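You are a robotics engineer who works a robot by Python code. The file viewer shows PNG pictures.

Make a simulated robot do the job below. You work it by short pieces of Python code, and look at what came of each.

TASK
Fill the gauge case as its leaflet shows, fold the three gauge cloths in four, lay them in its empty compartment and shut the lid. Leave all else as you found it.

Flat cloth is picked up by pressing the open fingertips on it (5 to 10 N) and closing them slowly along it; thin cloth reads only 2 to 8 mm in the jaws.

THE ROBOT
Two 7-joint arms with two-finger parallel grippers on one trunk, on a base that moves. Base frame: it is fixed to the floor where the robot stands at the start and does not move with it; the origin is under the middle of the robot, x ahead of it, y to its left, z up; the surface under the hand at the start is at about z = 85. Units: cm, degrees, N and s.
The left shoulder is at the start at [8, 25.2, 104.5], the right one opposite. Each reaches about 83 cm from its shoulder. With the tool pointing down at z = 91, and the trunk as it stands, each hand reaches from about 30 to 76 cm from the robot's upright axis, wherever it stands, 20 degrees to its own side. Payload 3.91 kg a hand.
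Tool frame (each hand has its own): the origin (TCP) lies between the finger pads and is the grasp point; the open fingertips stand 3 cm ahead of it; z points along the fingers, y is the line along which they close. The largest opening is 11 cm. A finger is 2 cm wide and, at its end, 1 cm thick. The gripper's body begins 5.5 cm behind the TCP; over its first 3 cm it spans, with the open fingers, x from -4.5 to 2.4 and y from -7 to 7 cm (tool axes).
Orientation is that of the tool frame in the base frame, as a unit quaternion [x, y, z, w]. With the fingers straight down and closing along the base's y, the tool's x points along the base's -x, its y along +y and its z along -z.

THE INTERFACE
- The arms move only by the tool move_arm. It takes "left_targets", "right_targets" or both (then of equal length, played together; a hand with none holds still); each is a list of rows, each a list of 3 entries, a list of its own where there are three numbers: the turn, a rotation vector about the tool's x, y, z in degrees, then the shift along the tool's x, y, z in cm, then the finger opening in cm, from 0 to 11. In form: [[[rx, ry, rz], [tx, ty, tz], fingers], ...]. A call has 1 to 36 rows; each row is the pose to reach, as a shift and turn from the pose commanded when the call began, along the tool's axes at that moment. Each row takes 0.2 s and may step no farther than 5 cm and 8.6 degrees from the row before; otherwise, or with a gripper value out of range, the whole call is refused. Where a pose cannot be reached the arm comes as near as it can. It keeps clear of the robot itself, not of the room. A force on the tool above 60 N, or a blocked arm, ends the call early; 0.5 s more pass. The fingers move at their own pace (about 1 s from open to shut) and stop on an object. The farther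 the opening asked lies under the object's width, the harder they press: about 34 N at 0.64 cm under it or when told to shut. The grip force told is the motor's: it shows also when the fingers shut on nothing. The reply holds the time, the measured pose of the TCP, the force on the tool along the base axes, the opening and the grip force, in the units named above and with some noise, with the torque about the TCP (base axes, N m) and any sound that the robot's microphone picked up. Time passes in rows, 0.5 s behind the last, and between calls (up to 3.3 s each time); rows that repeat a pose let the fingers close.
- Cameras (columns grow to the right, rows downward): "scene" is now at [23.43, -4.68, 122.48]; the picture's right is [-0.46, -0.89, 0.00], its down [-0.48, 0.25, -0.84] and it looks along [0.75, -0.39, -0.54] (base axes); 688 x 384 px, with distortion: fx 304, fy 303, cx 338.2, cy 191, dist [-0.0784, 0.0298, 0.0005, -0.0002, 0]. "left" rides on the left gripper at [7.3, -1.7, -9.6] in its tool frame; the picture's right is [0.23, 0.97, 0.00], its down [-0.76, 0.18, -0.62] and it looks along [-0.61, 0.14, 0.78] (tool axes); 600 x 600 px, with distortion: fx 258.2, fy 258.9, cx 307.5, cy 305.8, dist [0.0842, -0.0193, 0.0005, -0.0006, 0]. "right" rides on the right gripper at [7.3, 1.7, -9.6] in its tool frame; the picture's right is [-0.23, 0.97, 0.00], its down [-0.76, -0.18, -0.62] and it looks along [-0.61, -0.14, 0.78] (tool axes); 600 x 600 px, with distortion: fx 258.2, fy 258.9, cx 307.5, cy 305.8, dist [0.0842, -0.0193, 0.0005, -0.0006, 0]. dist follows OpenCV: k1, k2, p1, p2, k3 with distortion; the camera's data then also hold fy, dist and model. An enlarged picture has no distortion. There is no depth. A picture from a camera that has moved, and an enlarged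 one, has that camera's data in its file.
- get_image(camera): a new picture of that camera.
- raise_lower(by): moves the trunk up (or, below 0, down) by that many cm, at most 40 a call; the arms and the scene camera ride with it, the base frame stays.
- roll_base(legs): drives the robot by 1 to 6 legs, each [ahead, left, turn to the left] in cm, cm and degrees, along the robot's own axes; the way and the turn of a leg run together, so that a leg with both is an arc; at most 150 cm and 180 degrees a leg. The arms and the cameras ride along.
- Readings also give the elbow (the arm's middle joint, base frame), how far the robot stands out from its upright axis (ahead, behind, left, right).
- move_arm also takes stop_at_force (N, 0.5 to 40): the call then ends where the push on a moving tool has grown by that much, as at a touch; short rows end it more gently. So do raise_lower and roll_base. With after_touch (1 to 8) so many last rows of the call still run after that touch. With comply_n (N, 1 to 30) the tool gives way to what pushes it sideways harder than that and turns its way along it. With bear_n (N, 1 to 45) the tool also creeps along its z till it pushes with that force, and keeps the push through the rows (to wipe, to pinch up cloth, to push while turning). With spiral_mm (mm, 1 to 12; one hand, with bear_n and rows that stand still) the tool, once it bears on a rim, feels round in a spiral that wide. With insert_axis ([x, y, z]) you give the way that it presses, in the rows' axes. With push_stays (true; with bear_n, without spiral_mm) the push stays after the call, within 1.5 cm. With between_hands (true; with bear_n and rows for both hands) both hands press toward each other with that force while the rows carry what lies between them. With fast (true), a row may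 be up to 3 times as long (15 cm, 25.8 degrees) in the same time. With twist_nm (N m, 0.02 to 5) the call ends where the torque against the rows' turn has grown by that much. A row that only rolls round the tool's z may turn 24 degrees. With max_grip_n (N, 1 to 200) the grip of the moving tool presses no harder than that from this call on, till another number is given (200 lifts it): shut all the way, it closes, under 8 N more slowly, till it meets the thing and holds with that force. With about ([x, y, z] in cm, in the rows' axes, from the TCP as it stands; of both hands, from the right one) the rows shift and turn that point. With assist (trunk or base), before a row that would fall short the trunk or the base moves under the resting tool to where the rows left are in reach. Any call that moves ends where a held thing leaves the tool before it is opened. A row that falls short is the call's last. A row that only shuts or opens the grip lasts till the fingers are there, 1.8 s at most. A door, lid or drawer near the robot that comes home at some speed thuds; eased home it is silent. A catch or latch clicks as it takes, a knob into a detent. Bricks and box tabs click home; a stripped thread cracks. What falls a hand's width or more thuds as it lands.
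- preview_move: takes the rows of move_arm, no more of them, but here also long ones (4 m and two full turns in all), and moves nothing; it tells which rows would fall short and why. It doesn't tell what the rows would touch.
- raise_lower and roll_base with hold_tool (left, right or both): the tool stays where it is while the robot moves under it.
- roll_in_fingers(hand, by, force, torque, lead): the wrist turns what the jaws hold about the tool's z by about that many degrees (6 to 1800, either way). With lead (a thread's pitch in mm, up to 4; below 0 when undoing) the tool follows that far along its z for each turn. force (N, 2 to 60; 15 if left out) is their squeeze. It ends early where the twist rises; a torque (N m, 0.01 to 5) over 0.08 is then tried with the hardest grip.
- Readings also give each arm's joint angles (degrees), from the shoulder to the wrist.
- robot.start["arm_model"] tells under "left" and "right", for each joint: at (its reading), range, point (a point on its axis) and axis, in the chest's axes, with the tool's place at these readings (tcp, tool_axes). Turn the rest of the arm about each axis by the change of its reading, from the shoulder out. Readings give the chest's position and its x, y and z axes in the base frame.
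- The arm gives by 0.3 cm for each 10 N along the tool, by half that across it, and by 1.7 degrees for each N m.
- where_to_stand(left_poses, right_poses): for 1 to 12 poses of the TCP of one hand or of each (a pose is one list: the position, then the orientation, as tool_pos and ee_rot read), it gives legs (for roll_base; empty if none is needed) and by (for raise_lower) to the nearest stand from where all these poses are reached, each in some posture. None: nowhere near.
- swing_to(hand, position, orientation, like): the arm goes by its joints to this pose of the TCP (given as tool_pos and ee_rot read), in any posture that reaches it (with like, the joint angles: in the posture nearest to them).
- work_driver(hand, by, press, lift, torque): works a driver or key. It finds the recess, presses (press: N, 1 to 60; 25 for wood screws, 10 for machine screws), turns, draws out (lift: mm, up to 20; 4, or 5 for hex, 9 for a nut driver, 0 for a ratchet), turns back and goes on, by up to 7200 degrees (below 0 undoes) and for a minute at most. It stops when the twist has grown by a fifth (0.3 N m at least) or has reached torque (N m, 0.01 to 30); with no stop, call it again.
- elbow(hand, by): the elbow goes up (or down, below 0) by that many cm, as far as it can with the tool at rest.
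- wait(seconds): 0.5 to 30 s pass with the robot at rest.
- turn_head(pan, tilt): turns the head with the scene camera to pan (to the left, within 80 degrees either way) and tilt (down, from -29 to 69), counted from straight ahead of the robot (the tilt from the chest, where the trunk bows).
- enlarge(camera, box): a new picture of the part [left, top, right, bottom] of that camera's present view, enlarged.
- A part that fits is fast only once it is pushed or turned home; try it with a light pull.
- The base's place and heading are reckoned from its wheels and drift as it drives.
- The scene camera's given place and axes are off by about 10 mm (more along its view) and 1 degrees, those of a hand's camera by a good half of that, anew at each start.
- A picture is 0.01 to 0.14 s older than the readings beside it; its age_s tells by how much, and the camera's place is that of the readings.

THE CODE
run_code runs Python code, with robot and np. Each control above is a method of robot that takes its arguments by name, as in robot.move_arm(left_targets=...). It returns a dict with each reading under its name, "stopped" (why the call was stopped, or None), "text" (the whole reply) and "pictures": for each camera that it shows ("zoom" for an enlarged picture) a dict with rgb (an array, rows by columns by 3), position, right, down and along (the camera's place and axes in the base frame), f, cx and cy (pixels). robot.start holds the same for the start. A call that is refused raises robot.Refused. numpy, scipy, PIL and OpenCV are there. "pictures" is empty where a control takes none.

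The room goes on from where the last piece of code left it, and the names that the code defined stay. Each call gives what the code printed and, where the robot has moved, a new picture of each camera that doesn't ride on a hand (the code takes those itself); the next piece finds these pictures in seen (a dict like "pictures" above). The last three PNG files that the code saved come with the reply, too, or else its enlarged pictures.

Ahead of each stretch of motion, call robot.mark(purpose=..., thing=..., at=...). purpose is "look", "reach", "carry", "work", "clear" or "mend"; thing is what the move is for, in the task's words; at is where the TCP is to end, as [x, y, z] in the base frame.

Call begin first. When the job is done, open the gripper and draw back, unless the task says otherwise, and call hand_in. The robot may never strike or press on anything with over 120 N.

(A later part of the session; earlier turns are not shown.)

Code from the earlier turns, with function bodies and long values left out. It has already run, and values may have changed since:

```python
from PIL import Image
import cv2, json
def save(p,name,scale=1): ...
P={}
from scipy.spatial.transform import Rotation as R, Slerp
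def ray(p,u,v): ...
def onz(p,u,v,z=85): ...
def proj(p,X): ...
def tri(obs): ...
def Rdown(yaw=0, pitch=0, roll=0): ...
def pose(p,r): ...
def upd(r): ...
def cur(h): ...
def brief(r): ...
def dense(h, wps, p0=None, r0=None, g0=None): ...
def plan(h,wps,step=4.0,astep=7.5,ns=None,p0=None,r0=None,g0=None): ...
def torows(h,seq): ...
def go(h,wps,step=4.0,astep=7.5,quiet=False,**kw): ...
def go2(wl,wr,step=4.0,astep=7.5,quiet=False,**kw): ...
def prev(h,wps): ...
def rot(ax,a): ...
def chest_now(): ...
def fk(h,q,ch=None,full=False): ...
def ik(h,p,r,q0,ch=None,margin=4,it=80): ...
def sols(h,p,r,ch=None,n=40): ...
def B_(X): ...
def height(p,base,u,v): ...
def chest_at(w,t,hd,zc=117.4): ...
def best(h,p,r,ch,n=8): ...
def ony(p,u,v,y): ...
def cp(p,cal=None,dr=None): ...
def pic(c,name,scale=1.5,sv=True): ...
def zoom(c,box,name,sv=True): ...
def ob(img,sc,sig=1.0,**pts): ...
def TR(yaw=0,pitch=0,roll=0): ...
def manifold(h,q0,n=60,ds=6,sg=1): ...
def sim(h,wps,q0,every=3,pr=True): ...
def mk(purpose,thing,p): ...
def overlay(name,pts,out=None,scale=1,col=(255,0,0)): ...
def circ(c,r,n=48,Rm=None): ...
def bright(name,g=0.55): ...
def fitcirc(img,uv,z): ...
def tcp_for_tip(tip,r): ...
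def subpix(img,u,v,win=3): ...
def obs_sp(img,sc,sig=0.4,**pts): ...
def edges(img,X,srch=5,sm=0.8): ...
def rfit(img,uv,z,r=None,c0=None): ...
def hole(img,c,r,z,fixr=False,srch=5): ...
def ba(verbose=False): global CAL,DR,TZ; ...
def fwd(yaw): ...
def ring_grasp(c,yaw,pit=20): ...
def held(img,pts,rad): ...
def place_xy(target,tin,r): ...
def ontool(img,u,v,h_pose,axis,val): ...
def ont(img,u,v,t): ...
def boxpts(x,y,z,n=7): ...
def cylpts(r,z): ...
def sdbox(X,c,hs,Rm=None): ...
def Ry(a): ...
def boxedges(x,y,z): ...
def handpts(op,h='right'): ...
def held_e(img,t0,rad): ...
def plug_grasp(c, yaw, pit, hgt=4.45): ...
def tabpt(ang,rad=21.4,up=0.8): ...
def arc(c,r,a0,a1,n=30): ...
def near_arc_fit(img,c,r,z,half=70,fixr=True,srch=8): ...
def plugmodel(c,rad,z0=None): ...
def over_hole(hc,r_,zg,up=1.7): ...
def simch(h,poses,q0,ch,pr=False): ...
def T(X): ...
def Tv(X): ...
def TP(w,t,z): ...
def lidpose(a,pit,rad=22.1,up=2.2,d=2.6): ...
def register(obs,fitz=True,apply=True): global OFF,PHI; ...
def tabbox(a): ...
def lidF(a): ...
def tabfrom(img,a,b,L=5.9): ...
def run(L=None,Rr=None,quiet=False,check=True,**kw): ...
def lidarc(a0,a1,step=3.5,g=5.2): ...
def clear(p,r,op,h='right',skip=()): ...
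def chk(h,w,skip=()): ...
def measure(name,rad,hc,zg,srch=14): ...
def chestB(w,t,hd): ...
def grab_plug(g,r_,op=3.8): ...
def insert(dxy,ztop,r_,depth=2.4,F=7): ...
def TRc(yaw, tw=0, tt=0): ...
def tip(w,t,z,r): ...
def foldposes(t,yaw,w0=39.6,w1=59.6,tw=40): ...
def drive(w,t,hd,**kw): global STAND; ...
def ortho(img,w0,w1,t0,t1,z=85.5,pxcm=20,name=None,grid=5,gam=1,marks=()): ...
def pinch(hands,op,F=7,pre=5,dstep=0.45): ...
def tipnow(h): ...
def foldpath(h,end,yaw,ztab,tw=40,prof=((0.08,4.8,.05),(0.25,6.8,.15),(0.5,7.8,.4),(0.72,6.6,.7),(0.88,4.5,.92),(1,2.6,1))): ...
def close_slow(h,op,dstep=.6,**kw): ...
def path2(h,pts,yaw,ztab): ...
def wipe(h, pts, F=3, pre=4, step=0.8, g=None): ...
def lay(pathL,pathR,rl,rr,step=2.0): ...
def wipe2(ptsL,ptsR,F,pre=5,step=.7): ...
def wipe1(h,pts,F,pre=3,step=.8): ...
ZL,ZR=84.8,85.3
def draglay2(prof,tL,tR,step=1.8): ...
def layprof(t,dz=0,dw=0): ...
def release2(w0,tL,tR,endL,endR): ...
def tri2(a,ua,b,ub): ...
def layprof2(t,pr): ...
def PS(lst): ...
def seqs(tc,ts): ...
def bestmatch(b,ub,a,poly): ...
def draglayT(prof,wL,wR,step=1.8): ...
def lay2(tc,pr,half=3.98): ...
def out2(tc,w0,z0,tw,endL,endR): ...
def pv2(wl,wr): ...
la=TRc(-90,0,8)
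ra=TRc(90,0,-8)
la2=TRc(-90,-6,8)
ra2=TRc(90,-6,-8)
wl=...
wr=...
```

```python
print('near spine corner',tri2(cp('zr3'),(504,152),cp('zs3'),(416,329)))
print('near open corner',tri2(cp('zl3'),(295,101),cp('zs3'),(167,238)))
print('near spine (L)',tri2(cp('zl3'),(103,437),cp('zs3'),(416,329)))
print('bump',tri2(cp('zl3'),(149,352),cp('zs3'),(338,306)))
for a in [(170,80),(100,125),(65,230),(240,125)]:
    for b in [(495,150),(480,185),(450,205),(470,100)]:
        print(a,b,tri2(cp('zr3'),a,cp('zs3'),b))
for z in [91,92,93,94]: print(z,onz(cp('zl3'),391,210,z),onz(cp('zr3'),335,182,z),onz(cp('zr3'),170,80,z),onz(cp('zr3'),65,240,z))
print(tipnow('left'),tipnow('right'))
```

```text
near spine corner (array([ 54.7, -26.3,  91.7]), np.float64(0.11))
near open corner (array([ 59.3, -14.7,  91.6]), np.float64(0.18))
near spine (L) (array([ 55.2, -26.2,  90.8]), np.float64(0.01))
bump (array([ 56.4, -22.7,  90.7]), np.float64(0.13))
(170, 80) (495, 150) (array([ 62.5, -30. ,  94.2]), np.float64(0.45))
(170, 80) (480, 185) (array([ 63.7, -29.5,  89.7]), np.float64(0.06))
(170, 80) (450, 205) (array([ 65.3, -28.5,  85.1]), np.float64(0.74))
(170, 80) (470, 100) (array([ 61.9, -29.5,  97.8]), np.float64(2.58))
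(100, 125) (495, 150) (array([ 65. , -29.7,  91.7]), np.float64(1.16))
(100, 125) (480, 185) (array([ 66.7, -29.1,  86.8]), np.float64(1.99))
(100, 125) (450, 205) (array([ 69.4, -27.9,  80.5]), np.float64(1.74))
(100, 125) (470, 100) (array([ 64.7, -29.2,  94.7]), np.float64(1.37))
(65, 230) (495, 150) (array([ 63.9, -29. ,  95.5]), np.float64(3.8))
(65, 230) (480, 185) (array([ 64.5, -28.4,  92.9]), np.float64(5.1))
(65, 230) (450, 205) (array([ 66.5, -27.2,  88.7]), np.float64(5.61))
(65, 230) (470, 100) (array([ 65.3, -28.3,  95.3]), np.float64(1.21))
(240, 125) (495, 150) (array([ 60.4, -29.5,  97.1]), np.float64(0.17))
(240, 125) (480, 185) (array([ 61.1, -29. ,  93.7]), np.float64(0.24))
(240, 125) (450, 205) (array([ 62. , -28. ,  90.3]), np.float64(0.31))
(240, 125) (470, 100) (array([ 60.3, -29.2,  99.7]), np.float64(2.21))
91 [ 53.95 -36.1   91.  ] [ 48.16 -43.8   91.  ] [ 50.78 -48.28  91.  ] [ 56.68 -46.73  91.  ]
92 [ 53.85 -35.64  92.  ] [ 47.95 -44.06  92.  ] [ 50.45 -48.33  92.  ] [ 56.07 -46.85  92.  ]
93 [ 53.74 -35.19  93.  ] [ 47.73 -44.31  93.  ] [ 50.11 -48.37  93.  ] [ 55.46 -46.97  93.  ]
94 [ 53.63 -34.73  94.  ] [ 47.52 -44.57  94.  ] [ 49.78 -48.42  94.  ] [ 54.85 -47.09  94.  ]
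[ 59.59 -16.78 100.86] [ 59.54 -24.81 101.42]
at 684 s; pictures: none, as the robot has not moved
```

```python
tcT=-37.9
PRT=[(69,7.5,103.0,-16,3),(78.5,0,101.8,-26,3),(81.2,0,99.3,-30,1.8)]
PRT2=[(80.3,0,97.2,-31,1.5),(78.6,0,95.3,-33,1.5),(76.0,0,93.5,-36,1.5),(73.0,0,92.0,-40,1.5),(70.2,0,91.0,-45,1.3)]
wl,wr=lay2(tcT,PRT+PRT2);print(pv2(wl,wr))
wl,wr=lay2(tcT,PRT)
mk('carry','teal gauge cloth',wl[-1][0])
r=go2(wl,wr)
pic('left','l4',scale=1.3);pic('right','r4',scale=1.3)
zoom('scene',(340,90,500,230),'zs4')
```

```text
every row is in reach
t=686.4 stopped=None
 left: pos [64.94, -57.14, 101.46] q [0.793, 0.548, 0.097, 0.249] F [0.6, 0.5, 0.4] w 0.23 g 6.2
 right: pos [62.13, -65.44, 102.01] q [-0.577, 0.772, -0.172, 0.204] F [0.9, -0.9, 0.2] w 0.95 g 28.3
 left joints allow a turn about the tool's z of: [150.0, -150.0] | right joints allow a turn about the tool's z of: [210.0, -140.0] | stops so far: 1
at 687 s; pictures: scene, l4.png, r4.png, zs4.png
```

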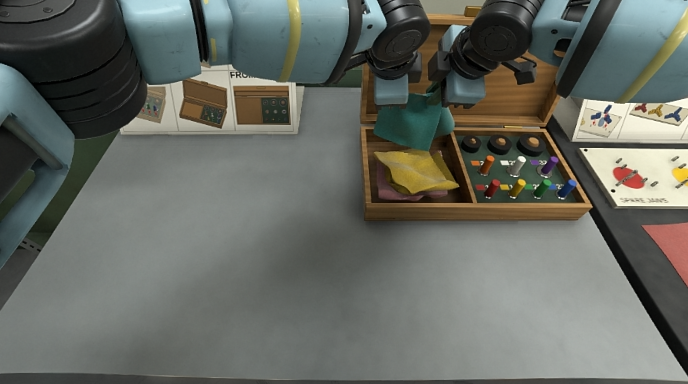

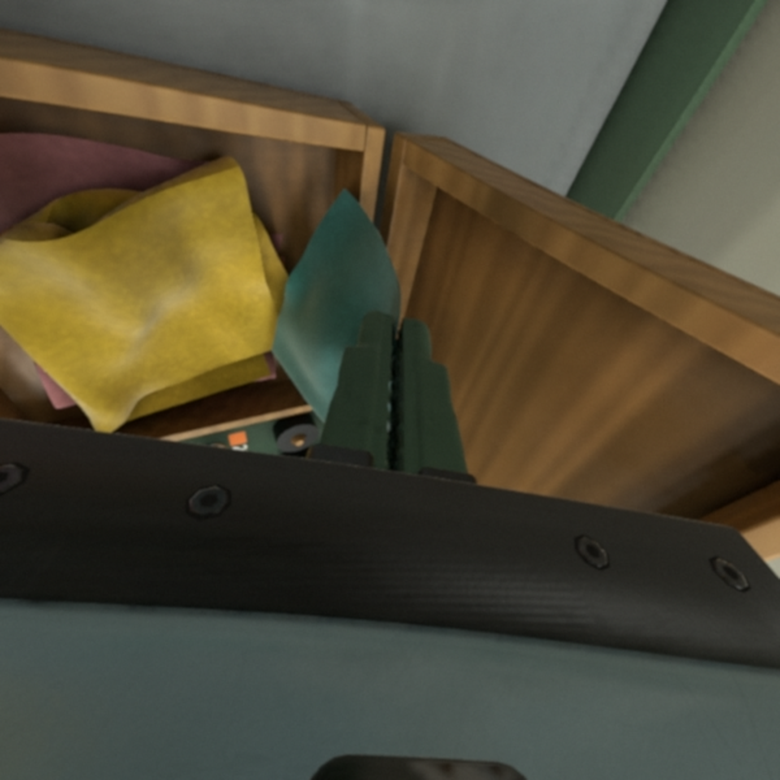

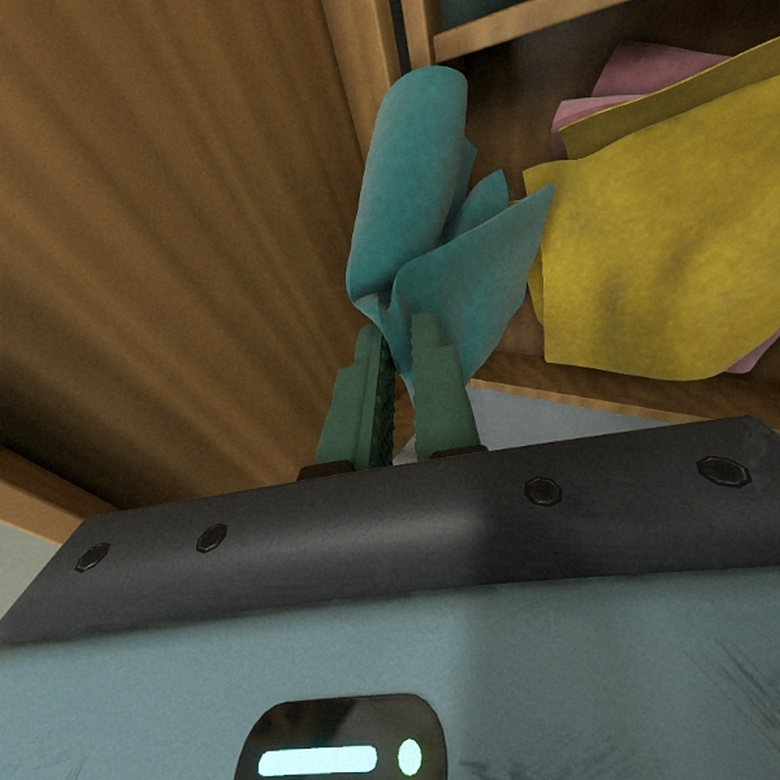

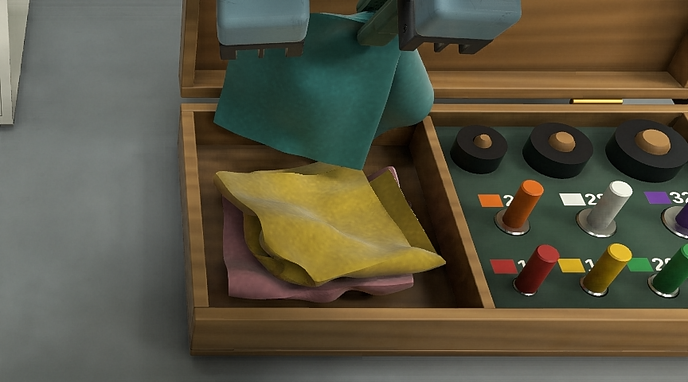

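```python
r=robot.get_image(camera='left');print(r['left_gripper_width'],r['left_grip_force'],r['right_gripper_width'],r['right_grip_force'])
zoom('left',(190,130,400,370),'zl4');zoom('right',(230,40,450,320),'zr4');zoom('scene',(360,75,470,160),'zs4b')
for n in ['zl4','zr4','zs4b']: bright(n,.65)
```

```text
Traceback (most recent call last):
  File "code282", line 1, in <module>
    r=robot.get_image(camera='left');print(r['left_gripper_width'],r['left_grip_force'],r['right_gripper_width'],r['right_grip_force'])
                                           ~^^^^^^^^^^^^^^^^^^^^^^
KeyError: 'left_gripper_width'
at 687 s; pictures: none, as the robot has not moved
```

```python
zoom('left',(190,130,400,370),'zl4');zoom('right',(230,40,450,320),'zr4');zoom('scene',(360,75,470,160),'zs4b')
for n in ['zl4','zr4','zs4b']: bright(n,.65)
```

```text
at 687 s; pictures: zl4.png, zr4.png, zs4b.png
```

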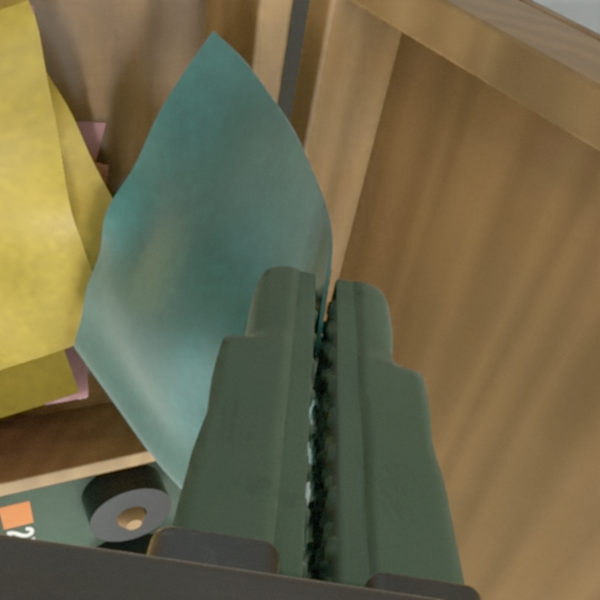

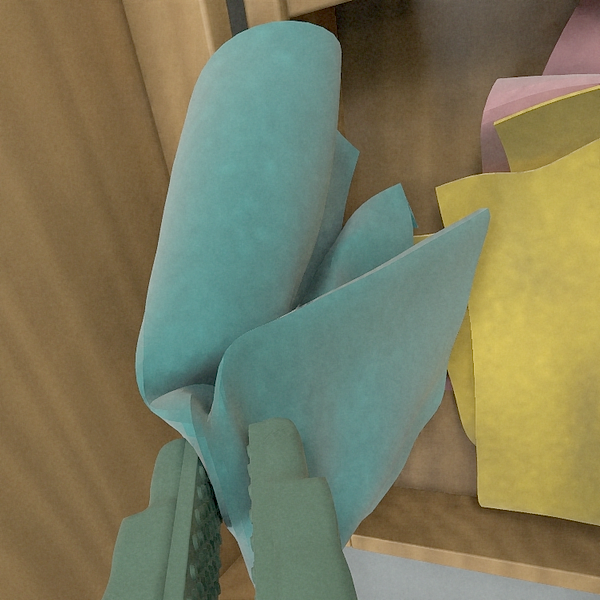

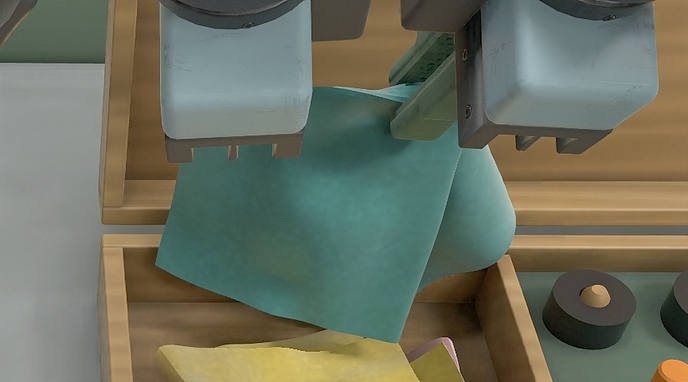

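```python
print('near spine',tri2(cp('zr4'),(488,208),cp('zs4b'),(400,343)))
print('near open',tri2(cp('zl4'),(215,32),cp('zs4b'),(156,264)))
for nm,uv in [('A',(400,184)),('B',(415,225)),('C',(358,152)),('tube',(300,22)),('tubeb',(340,45))]:
    print(nm,[T(onz(cp('zr4'),*uv,z)) for z in (86.5,88,89.5,91,93)])
print(tipnow('left'),tipnow('right'))
zoom('right',(320,110,400,200),'zr4b');zoom('left',(260,200,340,300),'zl4b');zoom('scene',(385,120,455,165),'zs4c')
for n in ['zr4b','zl4b','zs4c']: bright(n,.6)
```

```text
near spine (array([ 77.9, -43.2,  88.4]), np.float64(0.12))
near open (array([ 82.5, -31.9,  89. ]), np.float64(0.07))
A [array([ 81.18, -43.32,  86.33]), array([ 80.7 , -43.78,  87.83]), array([ 80.22, -44.25,  89.33]), array([ 79.74, -44.71,  90.83]), array([ 79.1 , -45.32,  92.83])]
B [array([ 80.69, -42.04,  86.33]), array([ 80.24, -42.59,  87.83]), array([ 79.8 , -43.14,  89.33]), array([ 79.35, -43.69,  90.83]), array([ 78.76, -44.43,  92.83])]
C [array([ 82.54, -44.37,  86.33]), array([ 81.97, -44.76,  87.83]), array([ 81.39, -45.15,  89.33]), array([ 80.82, -45.54,  90.83]), array([ 80.05, -46.06,  92.83])]
tube [array([ 84.08, -47.84,  86.33]), array([ 83.4 , -47.99,  87.83]), array([ 82.72, -48.14,  89.33]), array([ 82.04, -48.29,  90.83]), array([ 81.13, -48.49,  92.83])]
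tubeb [array([ 82.89, -47.12,  86.33]), array([ 82.3 , -47.32,  87.83]), array([ 81.7 , -47.52,  89.33]), array([ 81.1 , -47.72,  90.83]), array([ 80.3 , -47.99,  92.83])]
[ 81.12 -33.96  98.71] [ 81.1  -41.91  99.26]
at 687 s; pictures: zr4b.png, zl4b.png, zs4c.png
```

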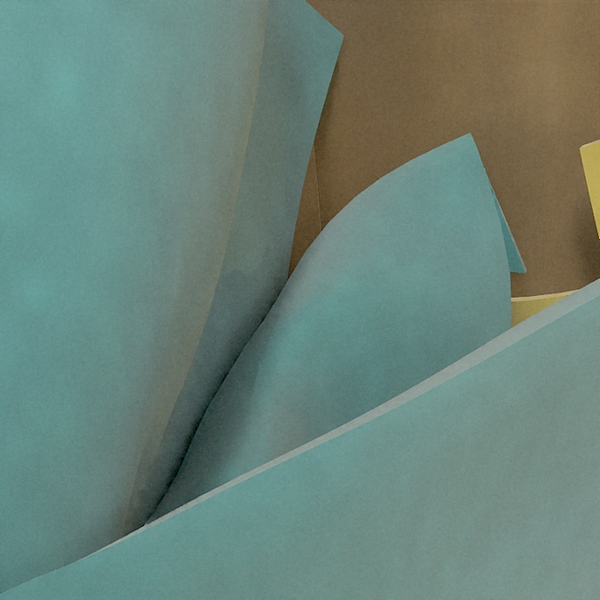

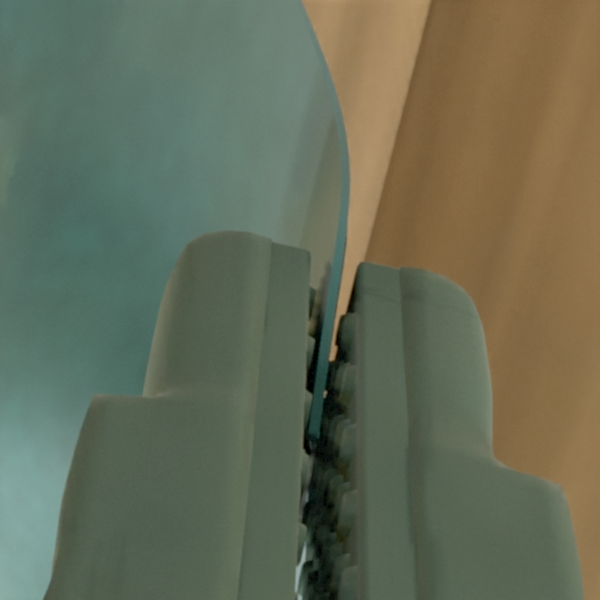

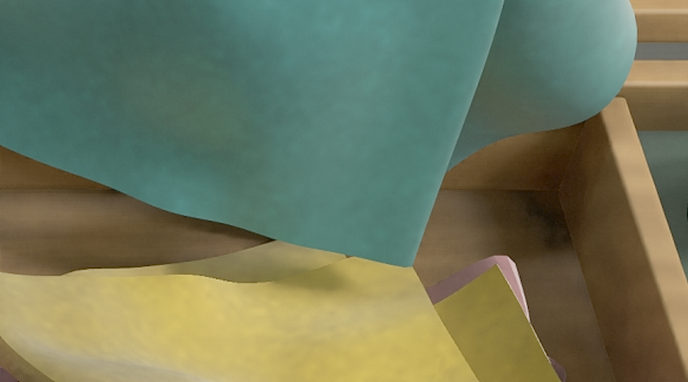

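```python
import linecache
ks=sorted([k for k in linecache.cache if k.startswith('code')],key=lambda s:int(s[4:]))
print(len(ks),ks[-3:])
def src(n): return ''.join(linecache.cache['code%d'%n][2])
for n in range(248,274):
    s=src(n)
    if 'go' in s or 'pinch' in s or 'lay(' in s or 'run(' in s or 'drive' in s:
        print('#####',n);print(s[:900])
```

```text
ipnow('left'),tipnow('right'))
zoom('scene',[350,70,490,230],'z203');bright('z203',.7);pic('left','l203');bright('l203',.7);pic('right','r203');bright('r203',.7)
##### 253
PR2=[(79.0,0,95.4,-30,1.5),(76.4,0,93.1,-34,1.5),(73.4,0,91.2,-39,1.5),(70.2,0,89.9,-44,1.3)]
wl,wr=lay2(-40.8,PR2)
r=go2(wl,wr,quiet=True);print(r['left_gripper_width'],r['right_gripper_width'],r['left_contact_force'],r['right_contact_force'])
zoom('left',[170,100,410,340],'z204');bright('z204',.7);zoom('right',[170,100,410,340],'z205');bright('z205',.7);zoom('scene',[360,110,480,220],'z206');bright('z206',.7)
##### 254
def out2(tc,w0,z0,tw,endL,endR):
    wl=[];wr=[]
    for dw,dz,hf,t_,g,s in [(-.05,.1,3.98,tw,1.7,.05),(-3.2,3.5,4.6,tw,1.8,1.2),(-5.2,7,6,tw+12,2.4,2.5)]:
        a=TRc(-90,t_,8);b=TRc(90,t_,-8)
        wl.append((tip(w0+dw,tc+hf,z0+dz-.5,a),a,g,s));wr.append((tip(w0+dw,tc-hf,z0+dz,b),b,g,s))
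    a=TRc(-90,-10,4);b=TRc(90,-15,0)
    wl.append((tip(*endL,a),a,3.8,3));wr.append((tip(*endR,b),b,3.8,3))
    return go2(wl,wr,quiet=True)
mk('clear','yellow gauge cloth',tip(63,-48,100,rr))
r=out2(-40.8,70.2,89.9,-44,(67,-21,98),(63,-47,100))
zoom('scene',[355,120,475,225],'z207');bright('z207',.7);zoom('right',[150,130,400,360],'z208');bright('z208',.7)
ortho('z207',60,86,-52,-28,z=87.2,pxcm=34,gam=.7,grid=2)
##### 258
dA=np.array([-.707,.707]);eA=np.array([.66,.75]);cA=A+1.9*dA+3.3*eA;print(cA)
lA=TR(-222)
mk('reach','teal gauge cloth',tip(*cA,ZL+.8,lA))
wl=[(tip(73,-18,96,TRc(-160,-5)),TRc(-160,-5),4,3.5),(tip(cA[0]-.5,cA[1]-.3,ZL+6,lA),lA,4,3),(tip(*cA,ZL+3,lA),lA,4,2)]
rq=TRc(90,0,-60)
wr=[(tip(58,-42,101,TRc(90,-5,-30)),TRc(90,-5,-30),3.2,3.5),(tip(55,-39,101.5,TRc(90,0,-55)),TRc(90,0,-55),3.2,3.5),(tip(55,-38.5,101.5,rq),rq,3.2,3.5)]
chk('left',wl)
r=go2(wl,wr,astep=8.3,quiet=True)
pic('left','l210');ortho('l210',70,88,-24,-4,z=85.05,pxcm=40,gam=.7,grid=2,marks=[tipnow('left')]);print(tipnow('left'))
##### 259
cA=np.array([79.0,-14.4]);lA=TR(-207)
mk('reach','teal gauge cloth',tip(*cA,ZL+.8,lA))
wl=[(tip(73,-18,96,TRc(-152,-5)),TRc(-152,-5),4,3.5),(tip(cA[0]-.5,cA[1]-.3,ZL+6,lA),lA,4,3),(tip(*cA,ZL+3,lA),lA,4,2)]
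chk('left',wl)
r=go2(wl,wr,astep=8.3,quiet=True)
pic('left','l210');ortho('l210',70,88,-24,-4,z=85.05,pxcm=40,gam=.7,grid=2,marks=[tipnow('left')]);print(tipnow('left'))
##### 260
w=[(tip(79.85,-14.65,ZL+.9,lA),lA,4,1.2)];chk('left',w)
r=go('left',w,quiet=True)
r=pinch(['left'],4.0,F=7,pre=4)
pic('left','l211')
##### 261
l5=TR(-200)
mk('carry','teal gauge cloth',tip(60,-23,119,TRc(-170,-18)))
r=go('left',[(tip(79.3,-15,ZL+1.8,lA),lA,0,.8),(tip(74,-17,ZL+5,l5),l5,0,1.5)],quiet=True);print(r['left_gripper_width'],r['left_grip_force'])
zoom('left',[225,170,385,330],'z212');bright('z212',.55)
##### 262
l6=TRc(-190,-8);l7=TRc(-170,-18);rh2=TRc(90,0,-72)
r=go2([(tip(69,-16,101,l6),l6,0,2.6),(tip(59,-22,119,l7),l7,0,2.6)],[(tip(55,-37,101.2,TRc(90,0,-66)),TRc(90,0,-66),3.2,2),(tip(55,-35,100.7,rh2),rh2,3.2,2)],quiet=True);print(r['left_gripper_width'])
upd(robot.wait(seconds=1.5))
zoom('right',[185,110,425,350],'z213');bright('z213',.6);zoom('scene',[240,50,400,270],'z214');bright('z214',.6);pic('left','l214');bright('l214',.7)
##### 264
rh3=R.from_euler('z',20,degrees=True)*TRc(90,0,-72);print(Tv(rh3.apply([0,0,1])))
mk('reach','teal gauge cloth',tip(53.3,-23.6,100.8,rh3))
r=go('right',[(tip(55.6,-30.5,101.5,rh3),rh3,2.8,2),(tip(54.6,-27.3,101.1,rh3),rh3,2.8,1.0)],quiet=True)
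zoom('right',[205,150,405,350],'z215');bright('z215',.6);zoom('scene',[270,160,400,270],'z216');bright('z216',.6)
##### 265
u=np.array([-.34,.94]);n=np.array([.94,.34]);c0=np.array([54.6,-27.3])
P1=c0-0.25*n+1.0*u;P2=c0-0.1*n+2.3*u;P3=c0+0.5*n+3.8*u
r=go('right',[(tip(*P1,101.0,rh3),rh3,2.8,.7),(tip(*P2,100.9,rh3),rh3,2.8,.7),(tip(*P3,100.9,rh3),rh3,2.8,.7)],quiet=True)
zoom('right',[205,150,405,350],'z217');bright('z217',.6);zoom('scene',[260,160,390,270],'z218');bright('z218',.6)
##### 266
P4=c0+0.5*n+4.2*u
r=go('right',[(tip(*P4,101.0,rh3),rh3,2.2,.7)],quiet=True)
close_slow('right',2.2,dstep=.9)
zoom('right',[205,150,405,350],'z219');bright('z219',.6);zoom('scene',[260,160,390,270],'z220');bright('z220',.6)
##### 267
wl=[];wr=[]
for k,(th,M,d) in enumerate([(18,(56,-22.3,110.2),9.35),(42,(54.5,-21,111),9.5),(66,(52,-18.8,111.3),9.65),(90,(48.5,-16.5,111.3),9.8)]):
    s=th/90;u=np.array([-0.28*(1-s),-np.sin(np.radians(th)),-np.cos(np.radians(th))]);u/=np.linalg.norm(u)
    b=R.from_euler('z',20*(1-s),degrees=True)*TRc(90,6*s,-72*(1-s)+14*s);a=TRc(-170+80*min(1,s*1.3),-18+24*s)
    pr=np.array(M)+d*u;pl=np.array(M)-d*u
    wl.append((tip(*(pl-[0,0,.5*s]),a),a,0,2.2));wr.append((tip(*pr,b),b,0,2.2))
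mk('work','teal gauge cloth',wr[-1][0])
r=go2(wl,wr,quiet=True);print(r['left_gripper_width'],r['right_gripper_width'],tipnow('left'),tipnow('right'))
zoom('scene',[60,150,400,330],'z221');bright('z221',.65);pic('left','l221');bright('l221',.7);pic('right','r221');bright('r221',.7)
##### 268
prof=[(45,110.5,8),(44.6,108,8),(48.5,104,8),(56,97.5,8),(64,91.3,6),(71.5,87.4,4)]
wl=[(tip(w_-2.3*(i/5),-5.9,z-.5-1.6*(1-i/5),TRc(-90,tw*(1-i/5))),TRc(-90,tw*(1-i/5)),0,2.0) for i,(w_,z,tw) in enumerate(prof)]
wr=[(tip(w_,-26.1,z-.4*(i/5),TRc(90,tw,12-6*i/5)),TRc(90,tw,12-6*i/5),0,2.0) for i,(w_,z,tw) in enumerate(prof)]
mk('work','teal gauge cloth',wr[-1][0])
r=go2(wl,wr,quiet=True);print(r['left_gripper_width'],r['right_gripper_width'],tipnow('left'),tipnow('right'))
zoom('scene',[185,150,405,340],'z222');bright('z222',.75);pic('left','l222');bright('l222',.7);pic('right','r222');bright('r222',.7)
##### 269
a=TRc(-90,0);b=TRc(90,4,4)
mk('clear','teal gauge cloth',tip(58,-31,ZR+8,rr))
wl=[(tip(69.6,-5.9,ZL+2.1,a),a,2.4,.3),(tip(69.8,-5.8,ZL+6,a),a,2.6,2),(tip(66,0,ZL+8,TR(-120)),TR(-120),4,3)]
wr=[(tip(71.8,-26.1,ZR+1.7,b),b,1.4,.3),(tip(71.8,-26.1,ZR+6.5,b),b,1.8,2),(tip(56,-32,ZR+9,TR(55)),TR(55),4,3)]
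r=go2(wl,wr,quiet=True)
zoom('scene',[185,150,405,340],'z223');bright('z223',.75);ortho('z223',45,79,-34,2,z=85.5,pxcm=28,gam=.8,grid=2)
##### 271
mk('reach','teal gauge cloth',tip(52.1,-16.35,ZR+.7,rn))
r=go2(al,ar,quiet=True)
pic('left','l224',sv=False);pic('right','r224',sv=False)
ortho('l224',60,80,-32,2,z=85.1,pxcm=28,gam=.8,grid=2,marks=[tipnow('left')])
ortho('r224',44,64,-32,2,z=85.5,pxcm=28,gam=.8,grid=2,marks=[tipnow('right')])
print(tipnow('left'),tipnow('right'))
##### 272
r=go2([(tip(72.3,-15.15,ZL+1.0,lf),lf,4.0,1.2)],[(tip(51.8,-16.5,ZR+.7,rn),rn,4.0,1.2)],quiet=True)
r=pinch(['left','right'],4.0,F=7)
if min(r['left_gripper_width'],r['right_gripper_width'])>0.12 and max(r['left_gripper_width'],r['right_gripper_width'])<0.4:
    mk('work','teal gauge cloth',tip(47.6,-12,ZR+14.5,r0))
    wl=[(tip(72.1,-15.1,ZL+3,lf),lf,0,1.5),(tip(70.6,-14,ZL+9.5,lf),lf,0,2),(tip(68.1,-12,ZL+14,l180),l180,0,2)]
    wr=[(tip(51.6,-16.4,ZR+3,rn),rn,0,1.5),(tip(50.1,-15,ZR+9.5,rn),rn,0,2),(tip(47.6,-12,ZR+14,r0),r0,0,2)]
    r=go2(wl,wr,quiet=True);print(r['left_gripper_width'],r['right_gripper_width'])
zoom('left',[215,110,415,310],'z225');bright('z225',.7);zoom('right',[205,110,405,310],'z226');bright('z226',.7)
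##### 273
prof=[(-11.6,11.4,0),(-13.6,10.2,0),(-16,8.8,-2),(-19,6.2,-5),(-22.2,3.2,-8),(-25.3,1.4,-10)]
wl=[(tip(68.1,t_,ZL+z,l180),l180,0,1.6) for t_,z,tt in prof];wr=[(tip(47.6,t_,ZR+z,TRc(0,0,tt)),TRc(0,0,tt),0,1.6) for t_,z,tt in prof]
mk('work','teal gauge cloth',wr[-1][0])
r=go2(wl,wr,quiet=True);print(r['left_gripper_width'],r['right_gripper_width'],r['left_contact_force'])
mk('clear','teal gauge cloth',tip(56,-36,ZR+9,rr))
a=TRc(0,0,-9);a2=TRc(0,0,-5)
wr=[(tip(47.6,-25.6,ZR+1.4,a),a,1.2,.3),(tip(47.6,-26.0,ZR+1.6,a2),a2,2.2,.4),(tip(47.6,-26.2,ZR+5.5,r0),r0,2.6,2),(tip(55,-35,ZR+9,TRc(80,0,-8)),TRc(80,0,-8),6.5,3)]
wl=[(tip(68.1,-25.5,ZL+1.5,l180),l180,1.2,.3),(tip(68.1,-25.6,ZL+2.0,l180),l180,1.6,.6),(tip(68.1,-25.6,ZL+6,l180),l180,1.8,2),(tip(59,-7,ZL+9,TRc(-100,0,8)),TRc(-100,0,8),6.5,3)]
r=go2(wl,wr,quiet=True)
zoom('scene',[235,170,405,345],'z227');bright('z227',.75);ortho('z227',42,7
at 687 s; pictures: none, as the robot has not moved
```

```python
def crop(n,box,s,g=.6):
    im=P[n]['rgb'][box[1]:box[3],box[0]:box[2]];im=(255*(im/255.)**g).astype(np.uint8)
    return cv2.resize(im,None,fx=s,fy=s,interpolation=cv2.INTER_CUBIC)
a=np.hstack([crop('l2',(255,210,355,370),5),crop('l197',(255,210,355,370),5)])
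Image.fromarray(a).save('cmp1.png')
b=np.hstack([crop('zl3',(0,0,600,600),1),crop('z198',(0,0,600,600),1),crop('z200',(0,0,600,600),1)])
Image.fromarray(b).save('cmp2.png')
c=np.hstack([crop('z2',(220,100,440,310),3),crop('z197',(200,60,500,270),3)])
Image.fromarray(c).save('cmp3.png')
```

```text
at 687 s; pictures: cmp1.png, cmp2.png, cmp3.png
```

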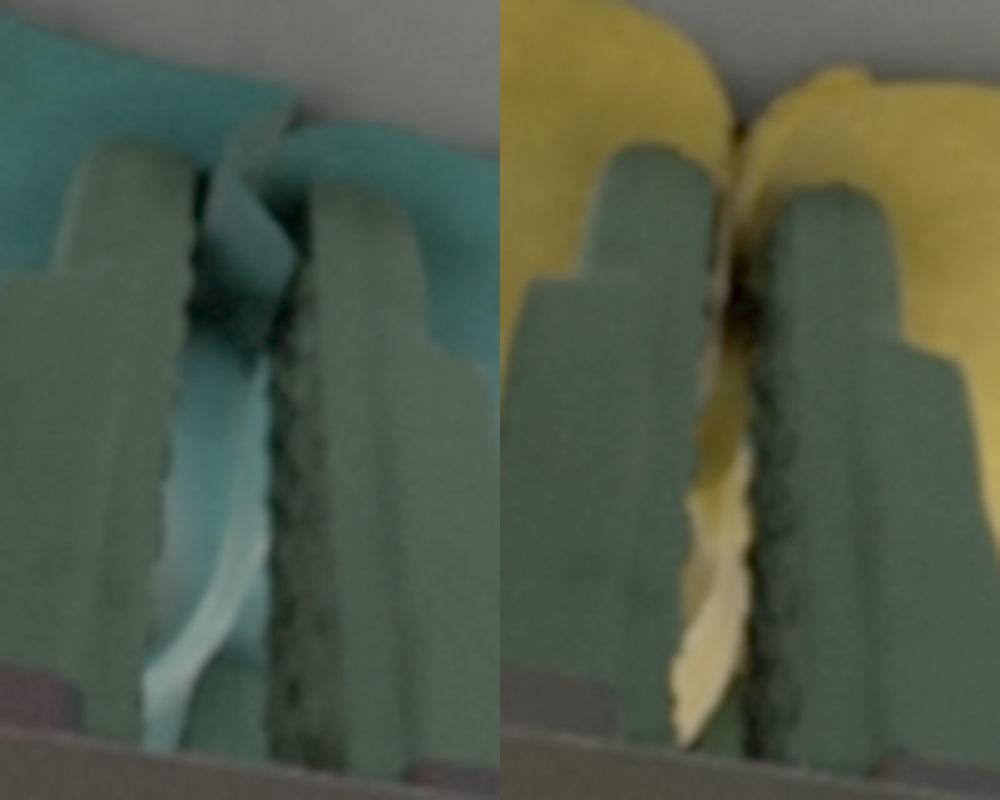

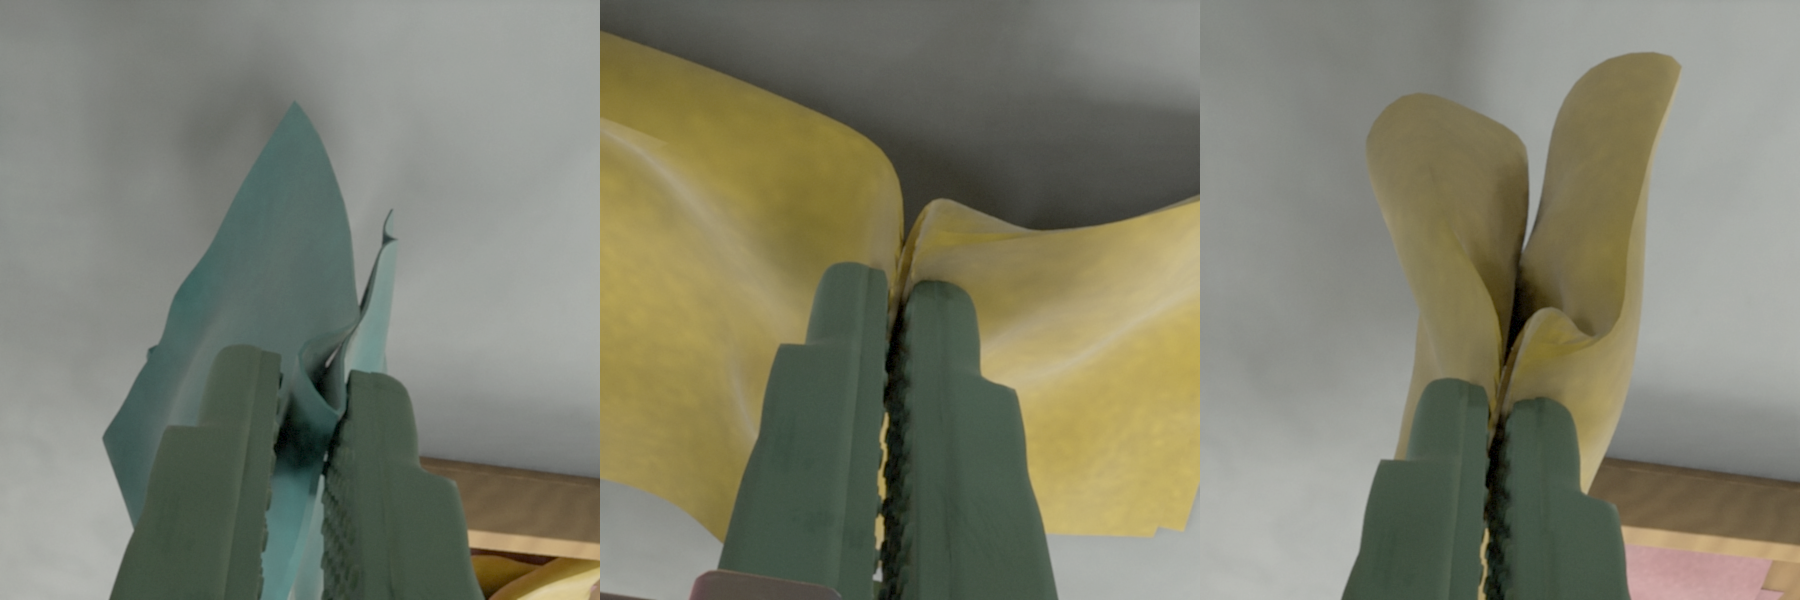

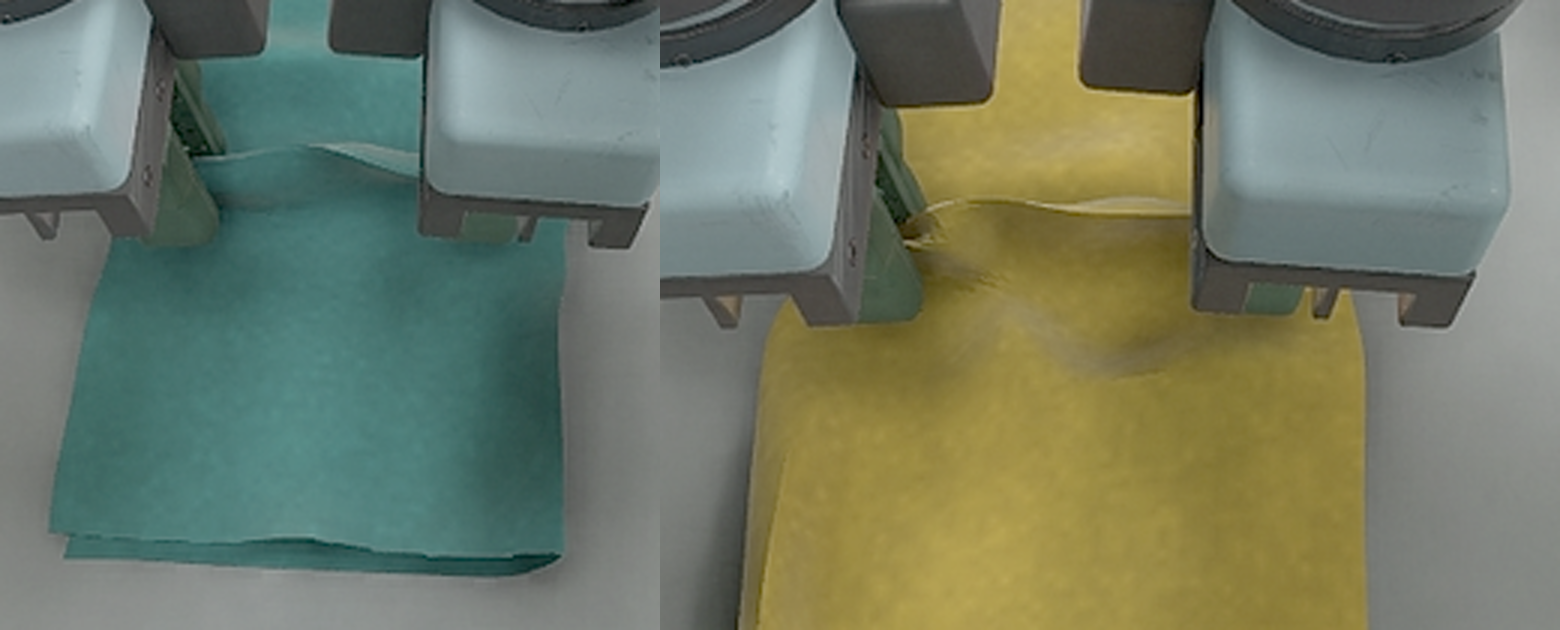

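```python
wl,wr=lay2(tcT,[(78.5,0,103.5,-26,2.2),(67,13,107,-12,3),(54,22,112.5,0,3)])
lq=TRc(-135,0,4);l180=TR(-180);rv=TRc(70,0,-30)
wl2=[(tip(53.8,-11.8,112.3,la),la,0,.3),(tip(52,-11.5,113.5,TRc(-105,0,6)),TRc(-105,0,6),0,3),(tip(47,-11,114.5,l180),l180,0,3)]
wr2=[(tip(53.8,-20.1,112.7,ra),ra,2.8,.3),(tip(53,-27,113,ra),ra,3.5,3),(tip(49,-34,103,rv),rv,4,3)]
print(pv2(wl+wl2,wr+wr2))
mk('mend','teal gauge cloth',wl2[-1][0])
r=go2(wl,wr,quiet=True);print(r['left_gripper_width'],r['right_gripper_width'],r['left_grip_force'])
if r['left_gripper_width']>0.1:
    r=go2(wl2,wr2,quiet=True);print(r['left_gripper_width'],r['right_gripper_width'],r['left_grip_force'])
pic('left','l5',scale=1.3);pic('right','r5',scale=1.3)
```

```text
every row is in reach
0.23 1.01 6.5
0.23 4.0 6.7
at 697 s; pictures: scene, l5.png, r5.png
```

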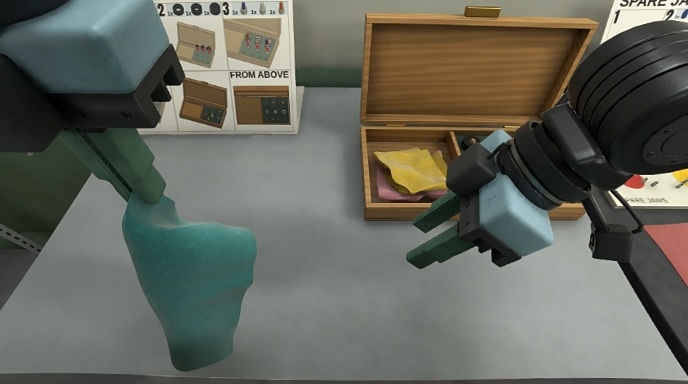

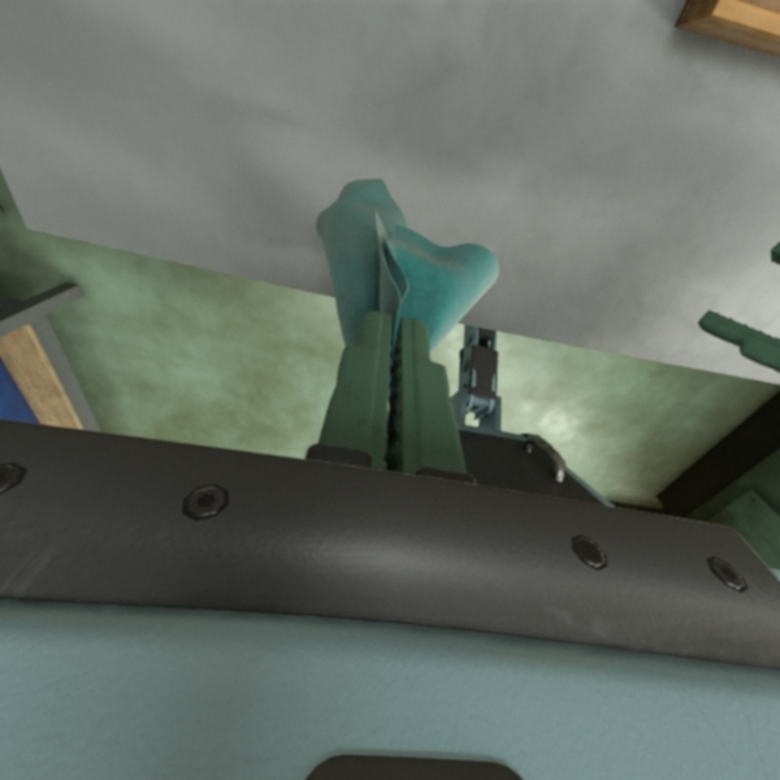

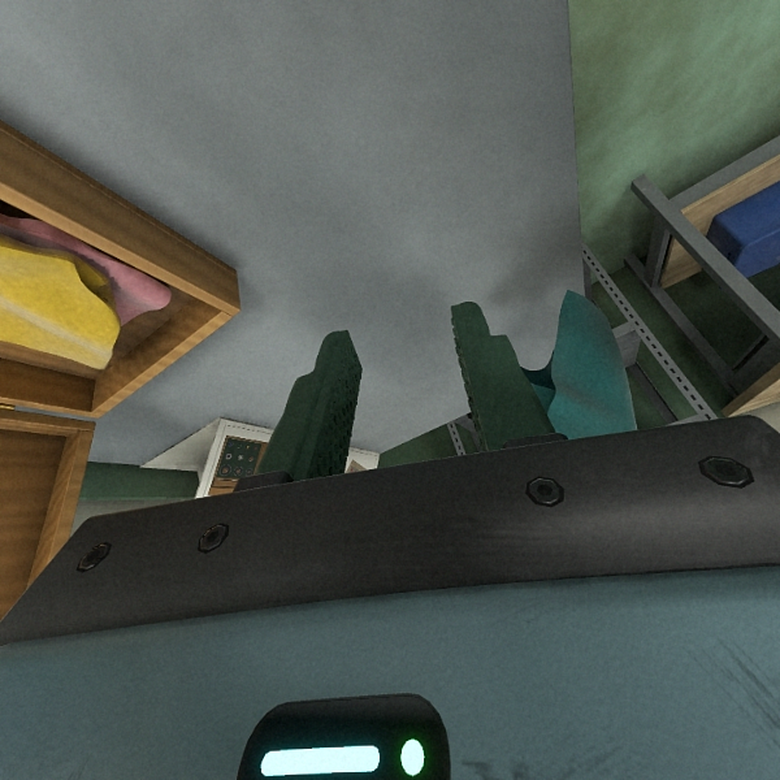

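```python
zoom('left',(215,110,415,310),'zl5');zoom('right',(360,190,520,350),'zr5');zoom('scene',(60,165,330,384),'zs5')
for n in ['zl5','zr5','zs5']: bright(n,.6)
print(tipnow('left'),tipnow('right'))
```

```text
[ 47.07 -10.96 114.49] [ 49.06 -34.06 102.97]
at 697 s; pictures: zl5.png, zr5.png, zs5.png
```

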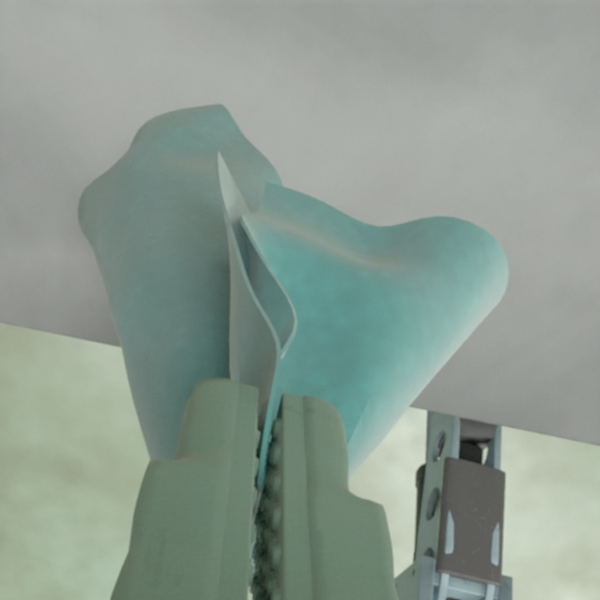

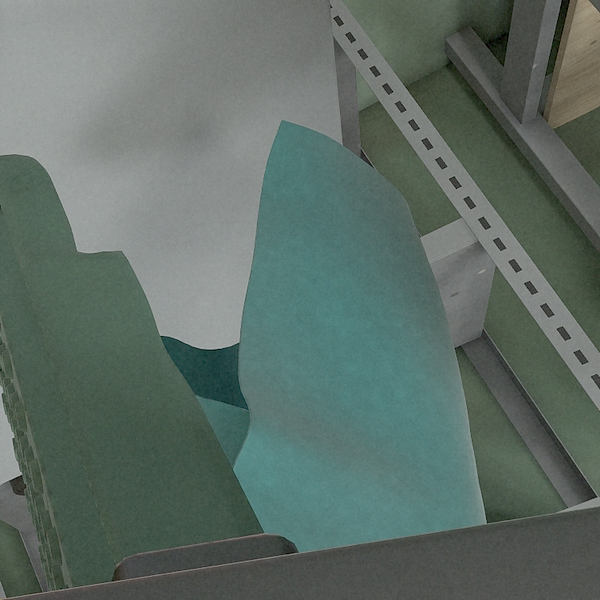

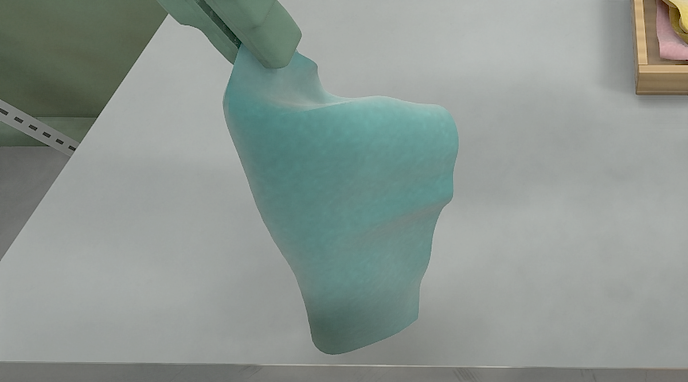

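```python
a=cp('zs5');b=cp('zr5');c=cp('zl5')
print('low corner s-r',tri2(a,(418,320),b,(283,121)),'s-l',tri2(a,(418,320),c,(222,104)),'r-l',tri2(b,(283,121),c,(222,104)))
print('low left',tri2(a,(325,353),c,(85,205)),tri2(a,(325,353),c,(140,128)),tri2(a,(325,353),b,(405,198)))
print('lobe',tri2(a,(455,115),c,(500,250)),tri2(a,(455,190),c,(500,250)))
for uv in [(219,153),(243,215),(267,182)]:
    print(uv,[T(onz(c,*uv,z)) for z in (104.5,102,98,94)])
for uv in [(165,337),(220,348),(248,410),(195,395)]:
    o,d=ray(b,*uv);o=T(o);d=Tv(d);print(uv,[np.round(o+d*(t_-o[1])/d[1],1).tolist() for t_ in(-17,-14,-11,-8)])
```

```text
low corner s-r (array([ 39.5, -12.9,  92.4]), np.float64(0.03)) s-l (array([44.2, -6.3, 67.3]), np.float64(3.56)) r-l (array([43.7, -9. , 89.9]), np.float64(9.75))
low left (array([39.3, -0.2, 76.2]), np.float64(1.71)) (array([41.5, -1.2, 74.8]), np.float64(6.99)) (array([36.9, -8.1, 94.8]), np.float64(0.5))
lobe (array([ 49. , -16.7, 105.5]), np.float64(0.08)) (array([ 47. , -17.1, 100.8]), np.float64(2.88))
(219, 153) [array([ 49.48,  -9.21, 104.33]), array([ 49.02,  -9.12, 101.83]), array([48.28, -8.98, 97.83]), array([47.54, -8.84, 93.83])]
(243, 215) [array([ 48.17, -10.08, 104.33]), array([ 47.56, -10.09, 101.83]), array([ 46.59, -10.1 ,  97.83]), array([ 45.62, -10.12,  93.83])]
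(267, 182) [array([ 49.09, -10.54, 104.33]), array([ 48.58, -10.6 , 101.83]), array([ 47.77, -10.69,  97.83]), array([ 46.96, -10.79,  93.83])]
(165, 337) [[45.7, -17.0, 99.2], [45.7, -14.0, 98.0], [45.8, -11.0, 96.8], [45.8, -8.0, 95.6]]
(220, 348) [[44.5, -17.0, 100.3], [44.5, -14.0, 99.1], [44.4, -11.0, 98.0], [44.3, -8.0, 96.9]]
(248, 410) [[44.6, -17.0, 102.2], [44.6, -14.0, 101.3], [44.5, -11.0, 100.4], [44.4, -8.0, 99.5]]
(195, 395) [[45.7, -17.0, 101.2], [45.7, -14.0, 100.2], [45.7, -11.0, 99.2], [45.8, -8.0, 98.2]]
at 697 s; pictures: none, as the robot has not moved
```

```python
l8=TRc(-197,-12)
rh4=R.from_euler('z',15,degrees=True)*TRc(90,0,-70)
wl=[(tip(59.5,-19,120,l8),l8,0,1.8)]
wr=[(tip(54.3,-28.5,101,rh4),rh4,4,2.5)]
print(pv2(wl,wr))
mk('mend','teal gauge cloth',wr[-1][0])
r=go2(wl,wr,quiet=True);print(r['left_gripper_width'],r['left_grip_force'],tipnow('left'),tipnow('right'))
```

```text
every row is in reach
0.23 6.6 [ 59.53 -19.03 120.04] [ 54.29 -28.53 101.1 ]
at 700 s; pictures: scene
```

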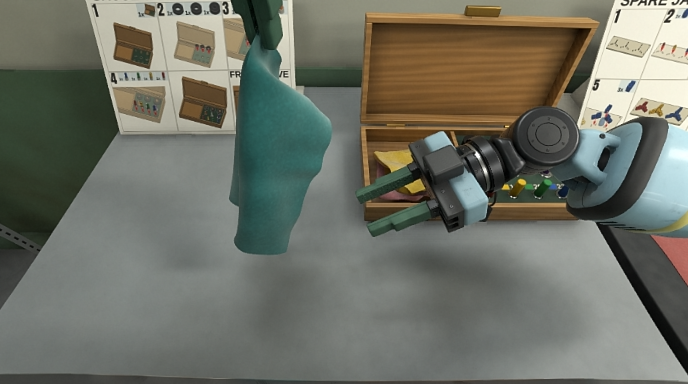

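```python
zoom('left',(205,110,415,320),'zl6');zoom('right',(185,130,435,380),'zr6');zoom('scene',(180,110,380,275),'zs6')
for n in ['zl6','zr6','zs6']: bright(n,.6)
```

```text
at 702 s; pictures: zl6.png, zr6.png, zs6.png
```

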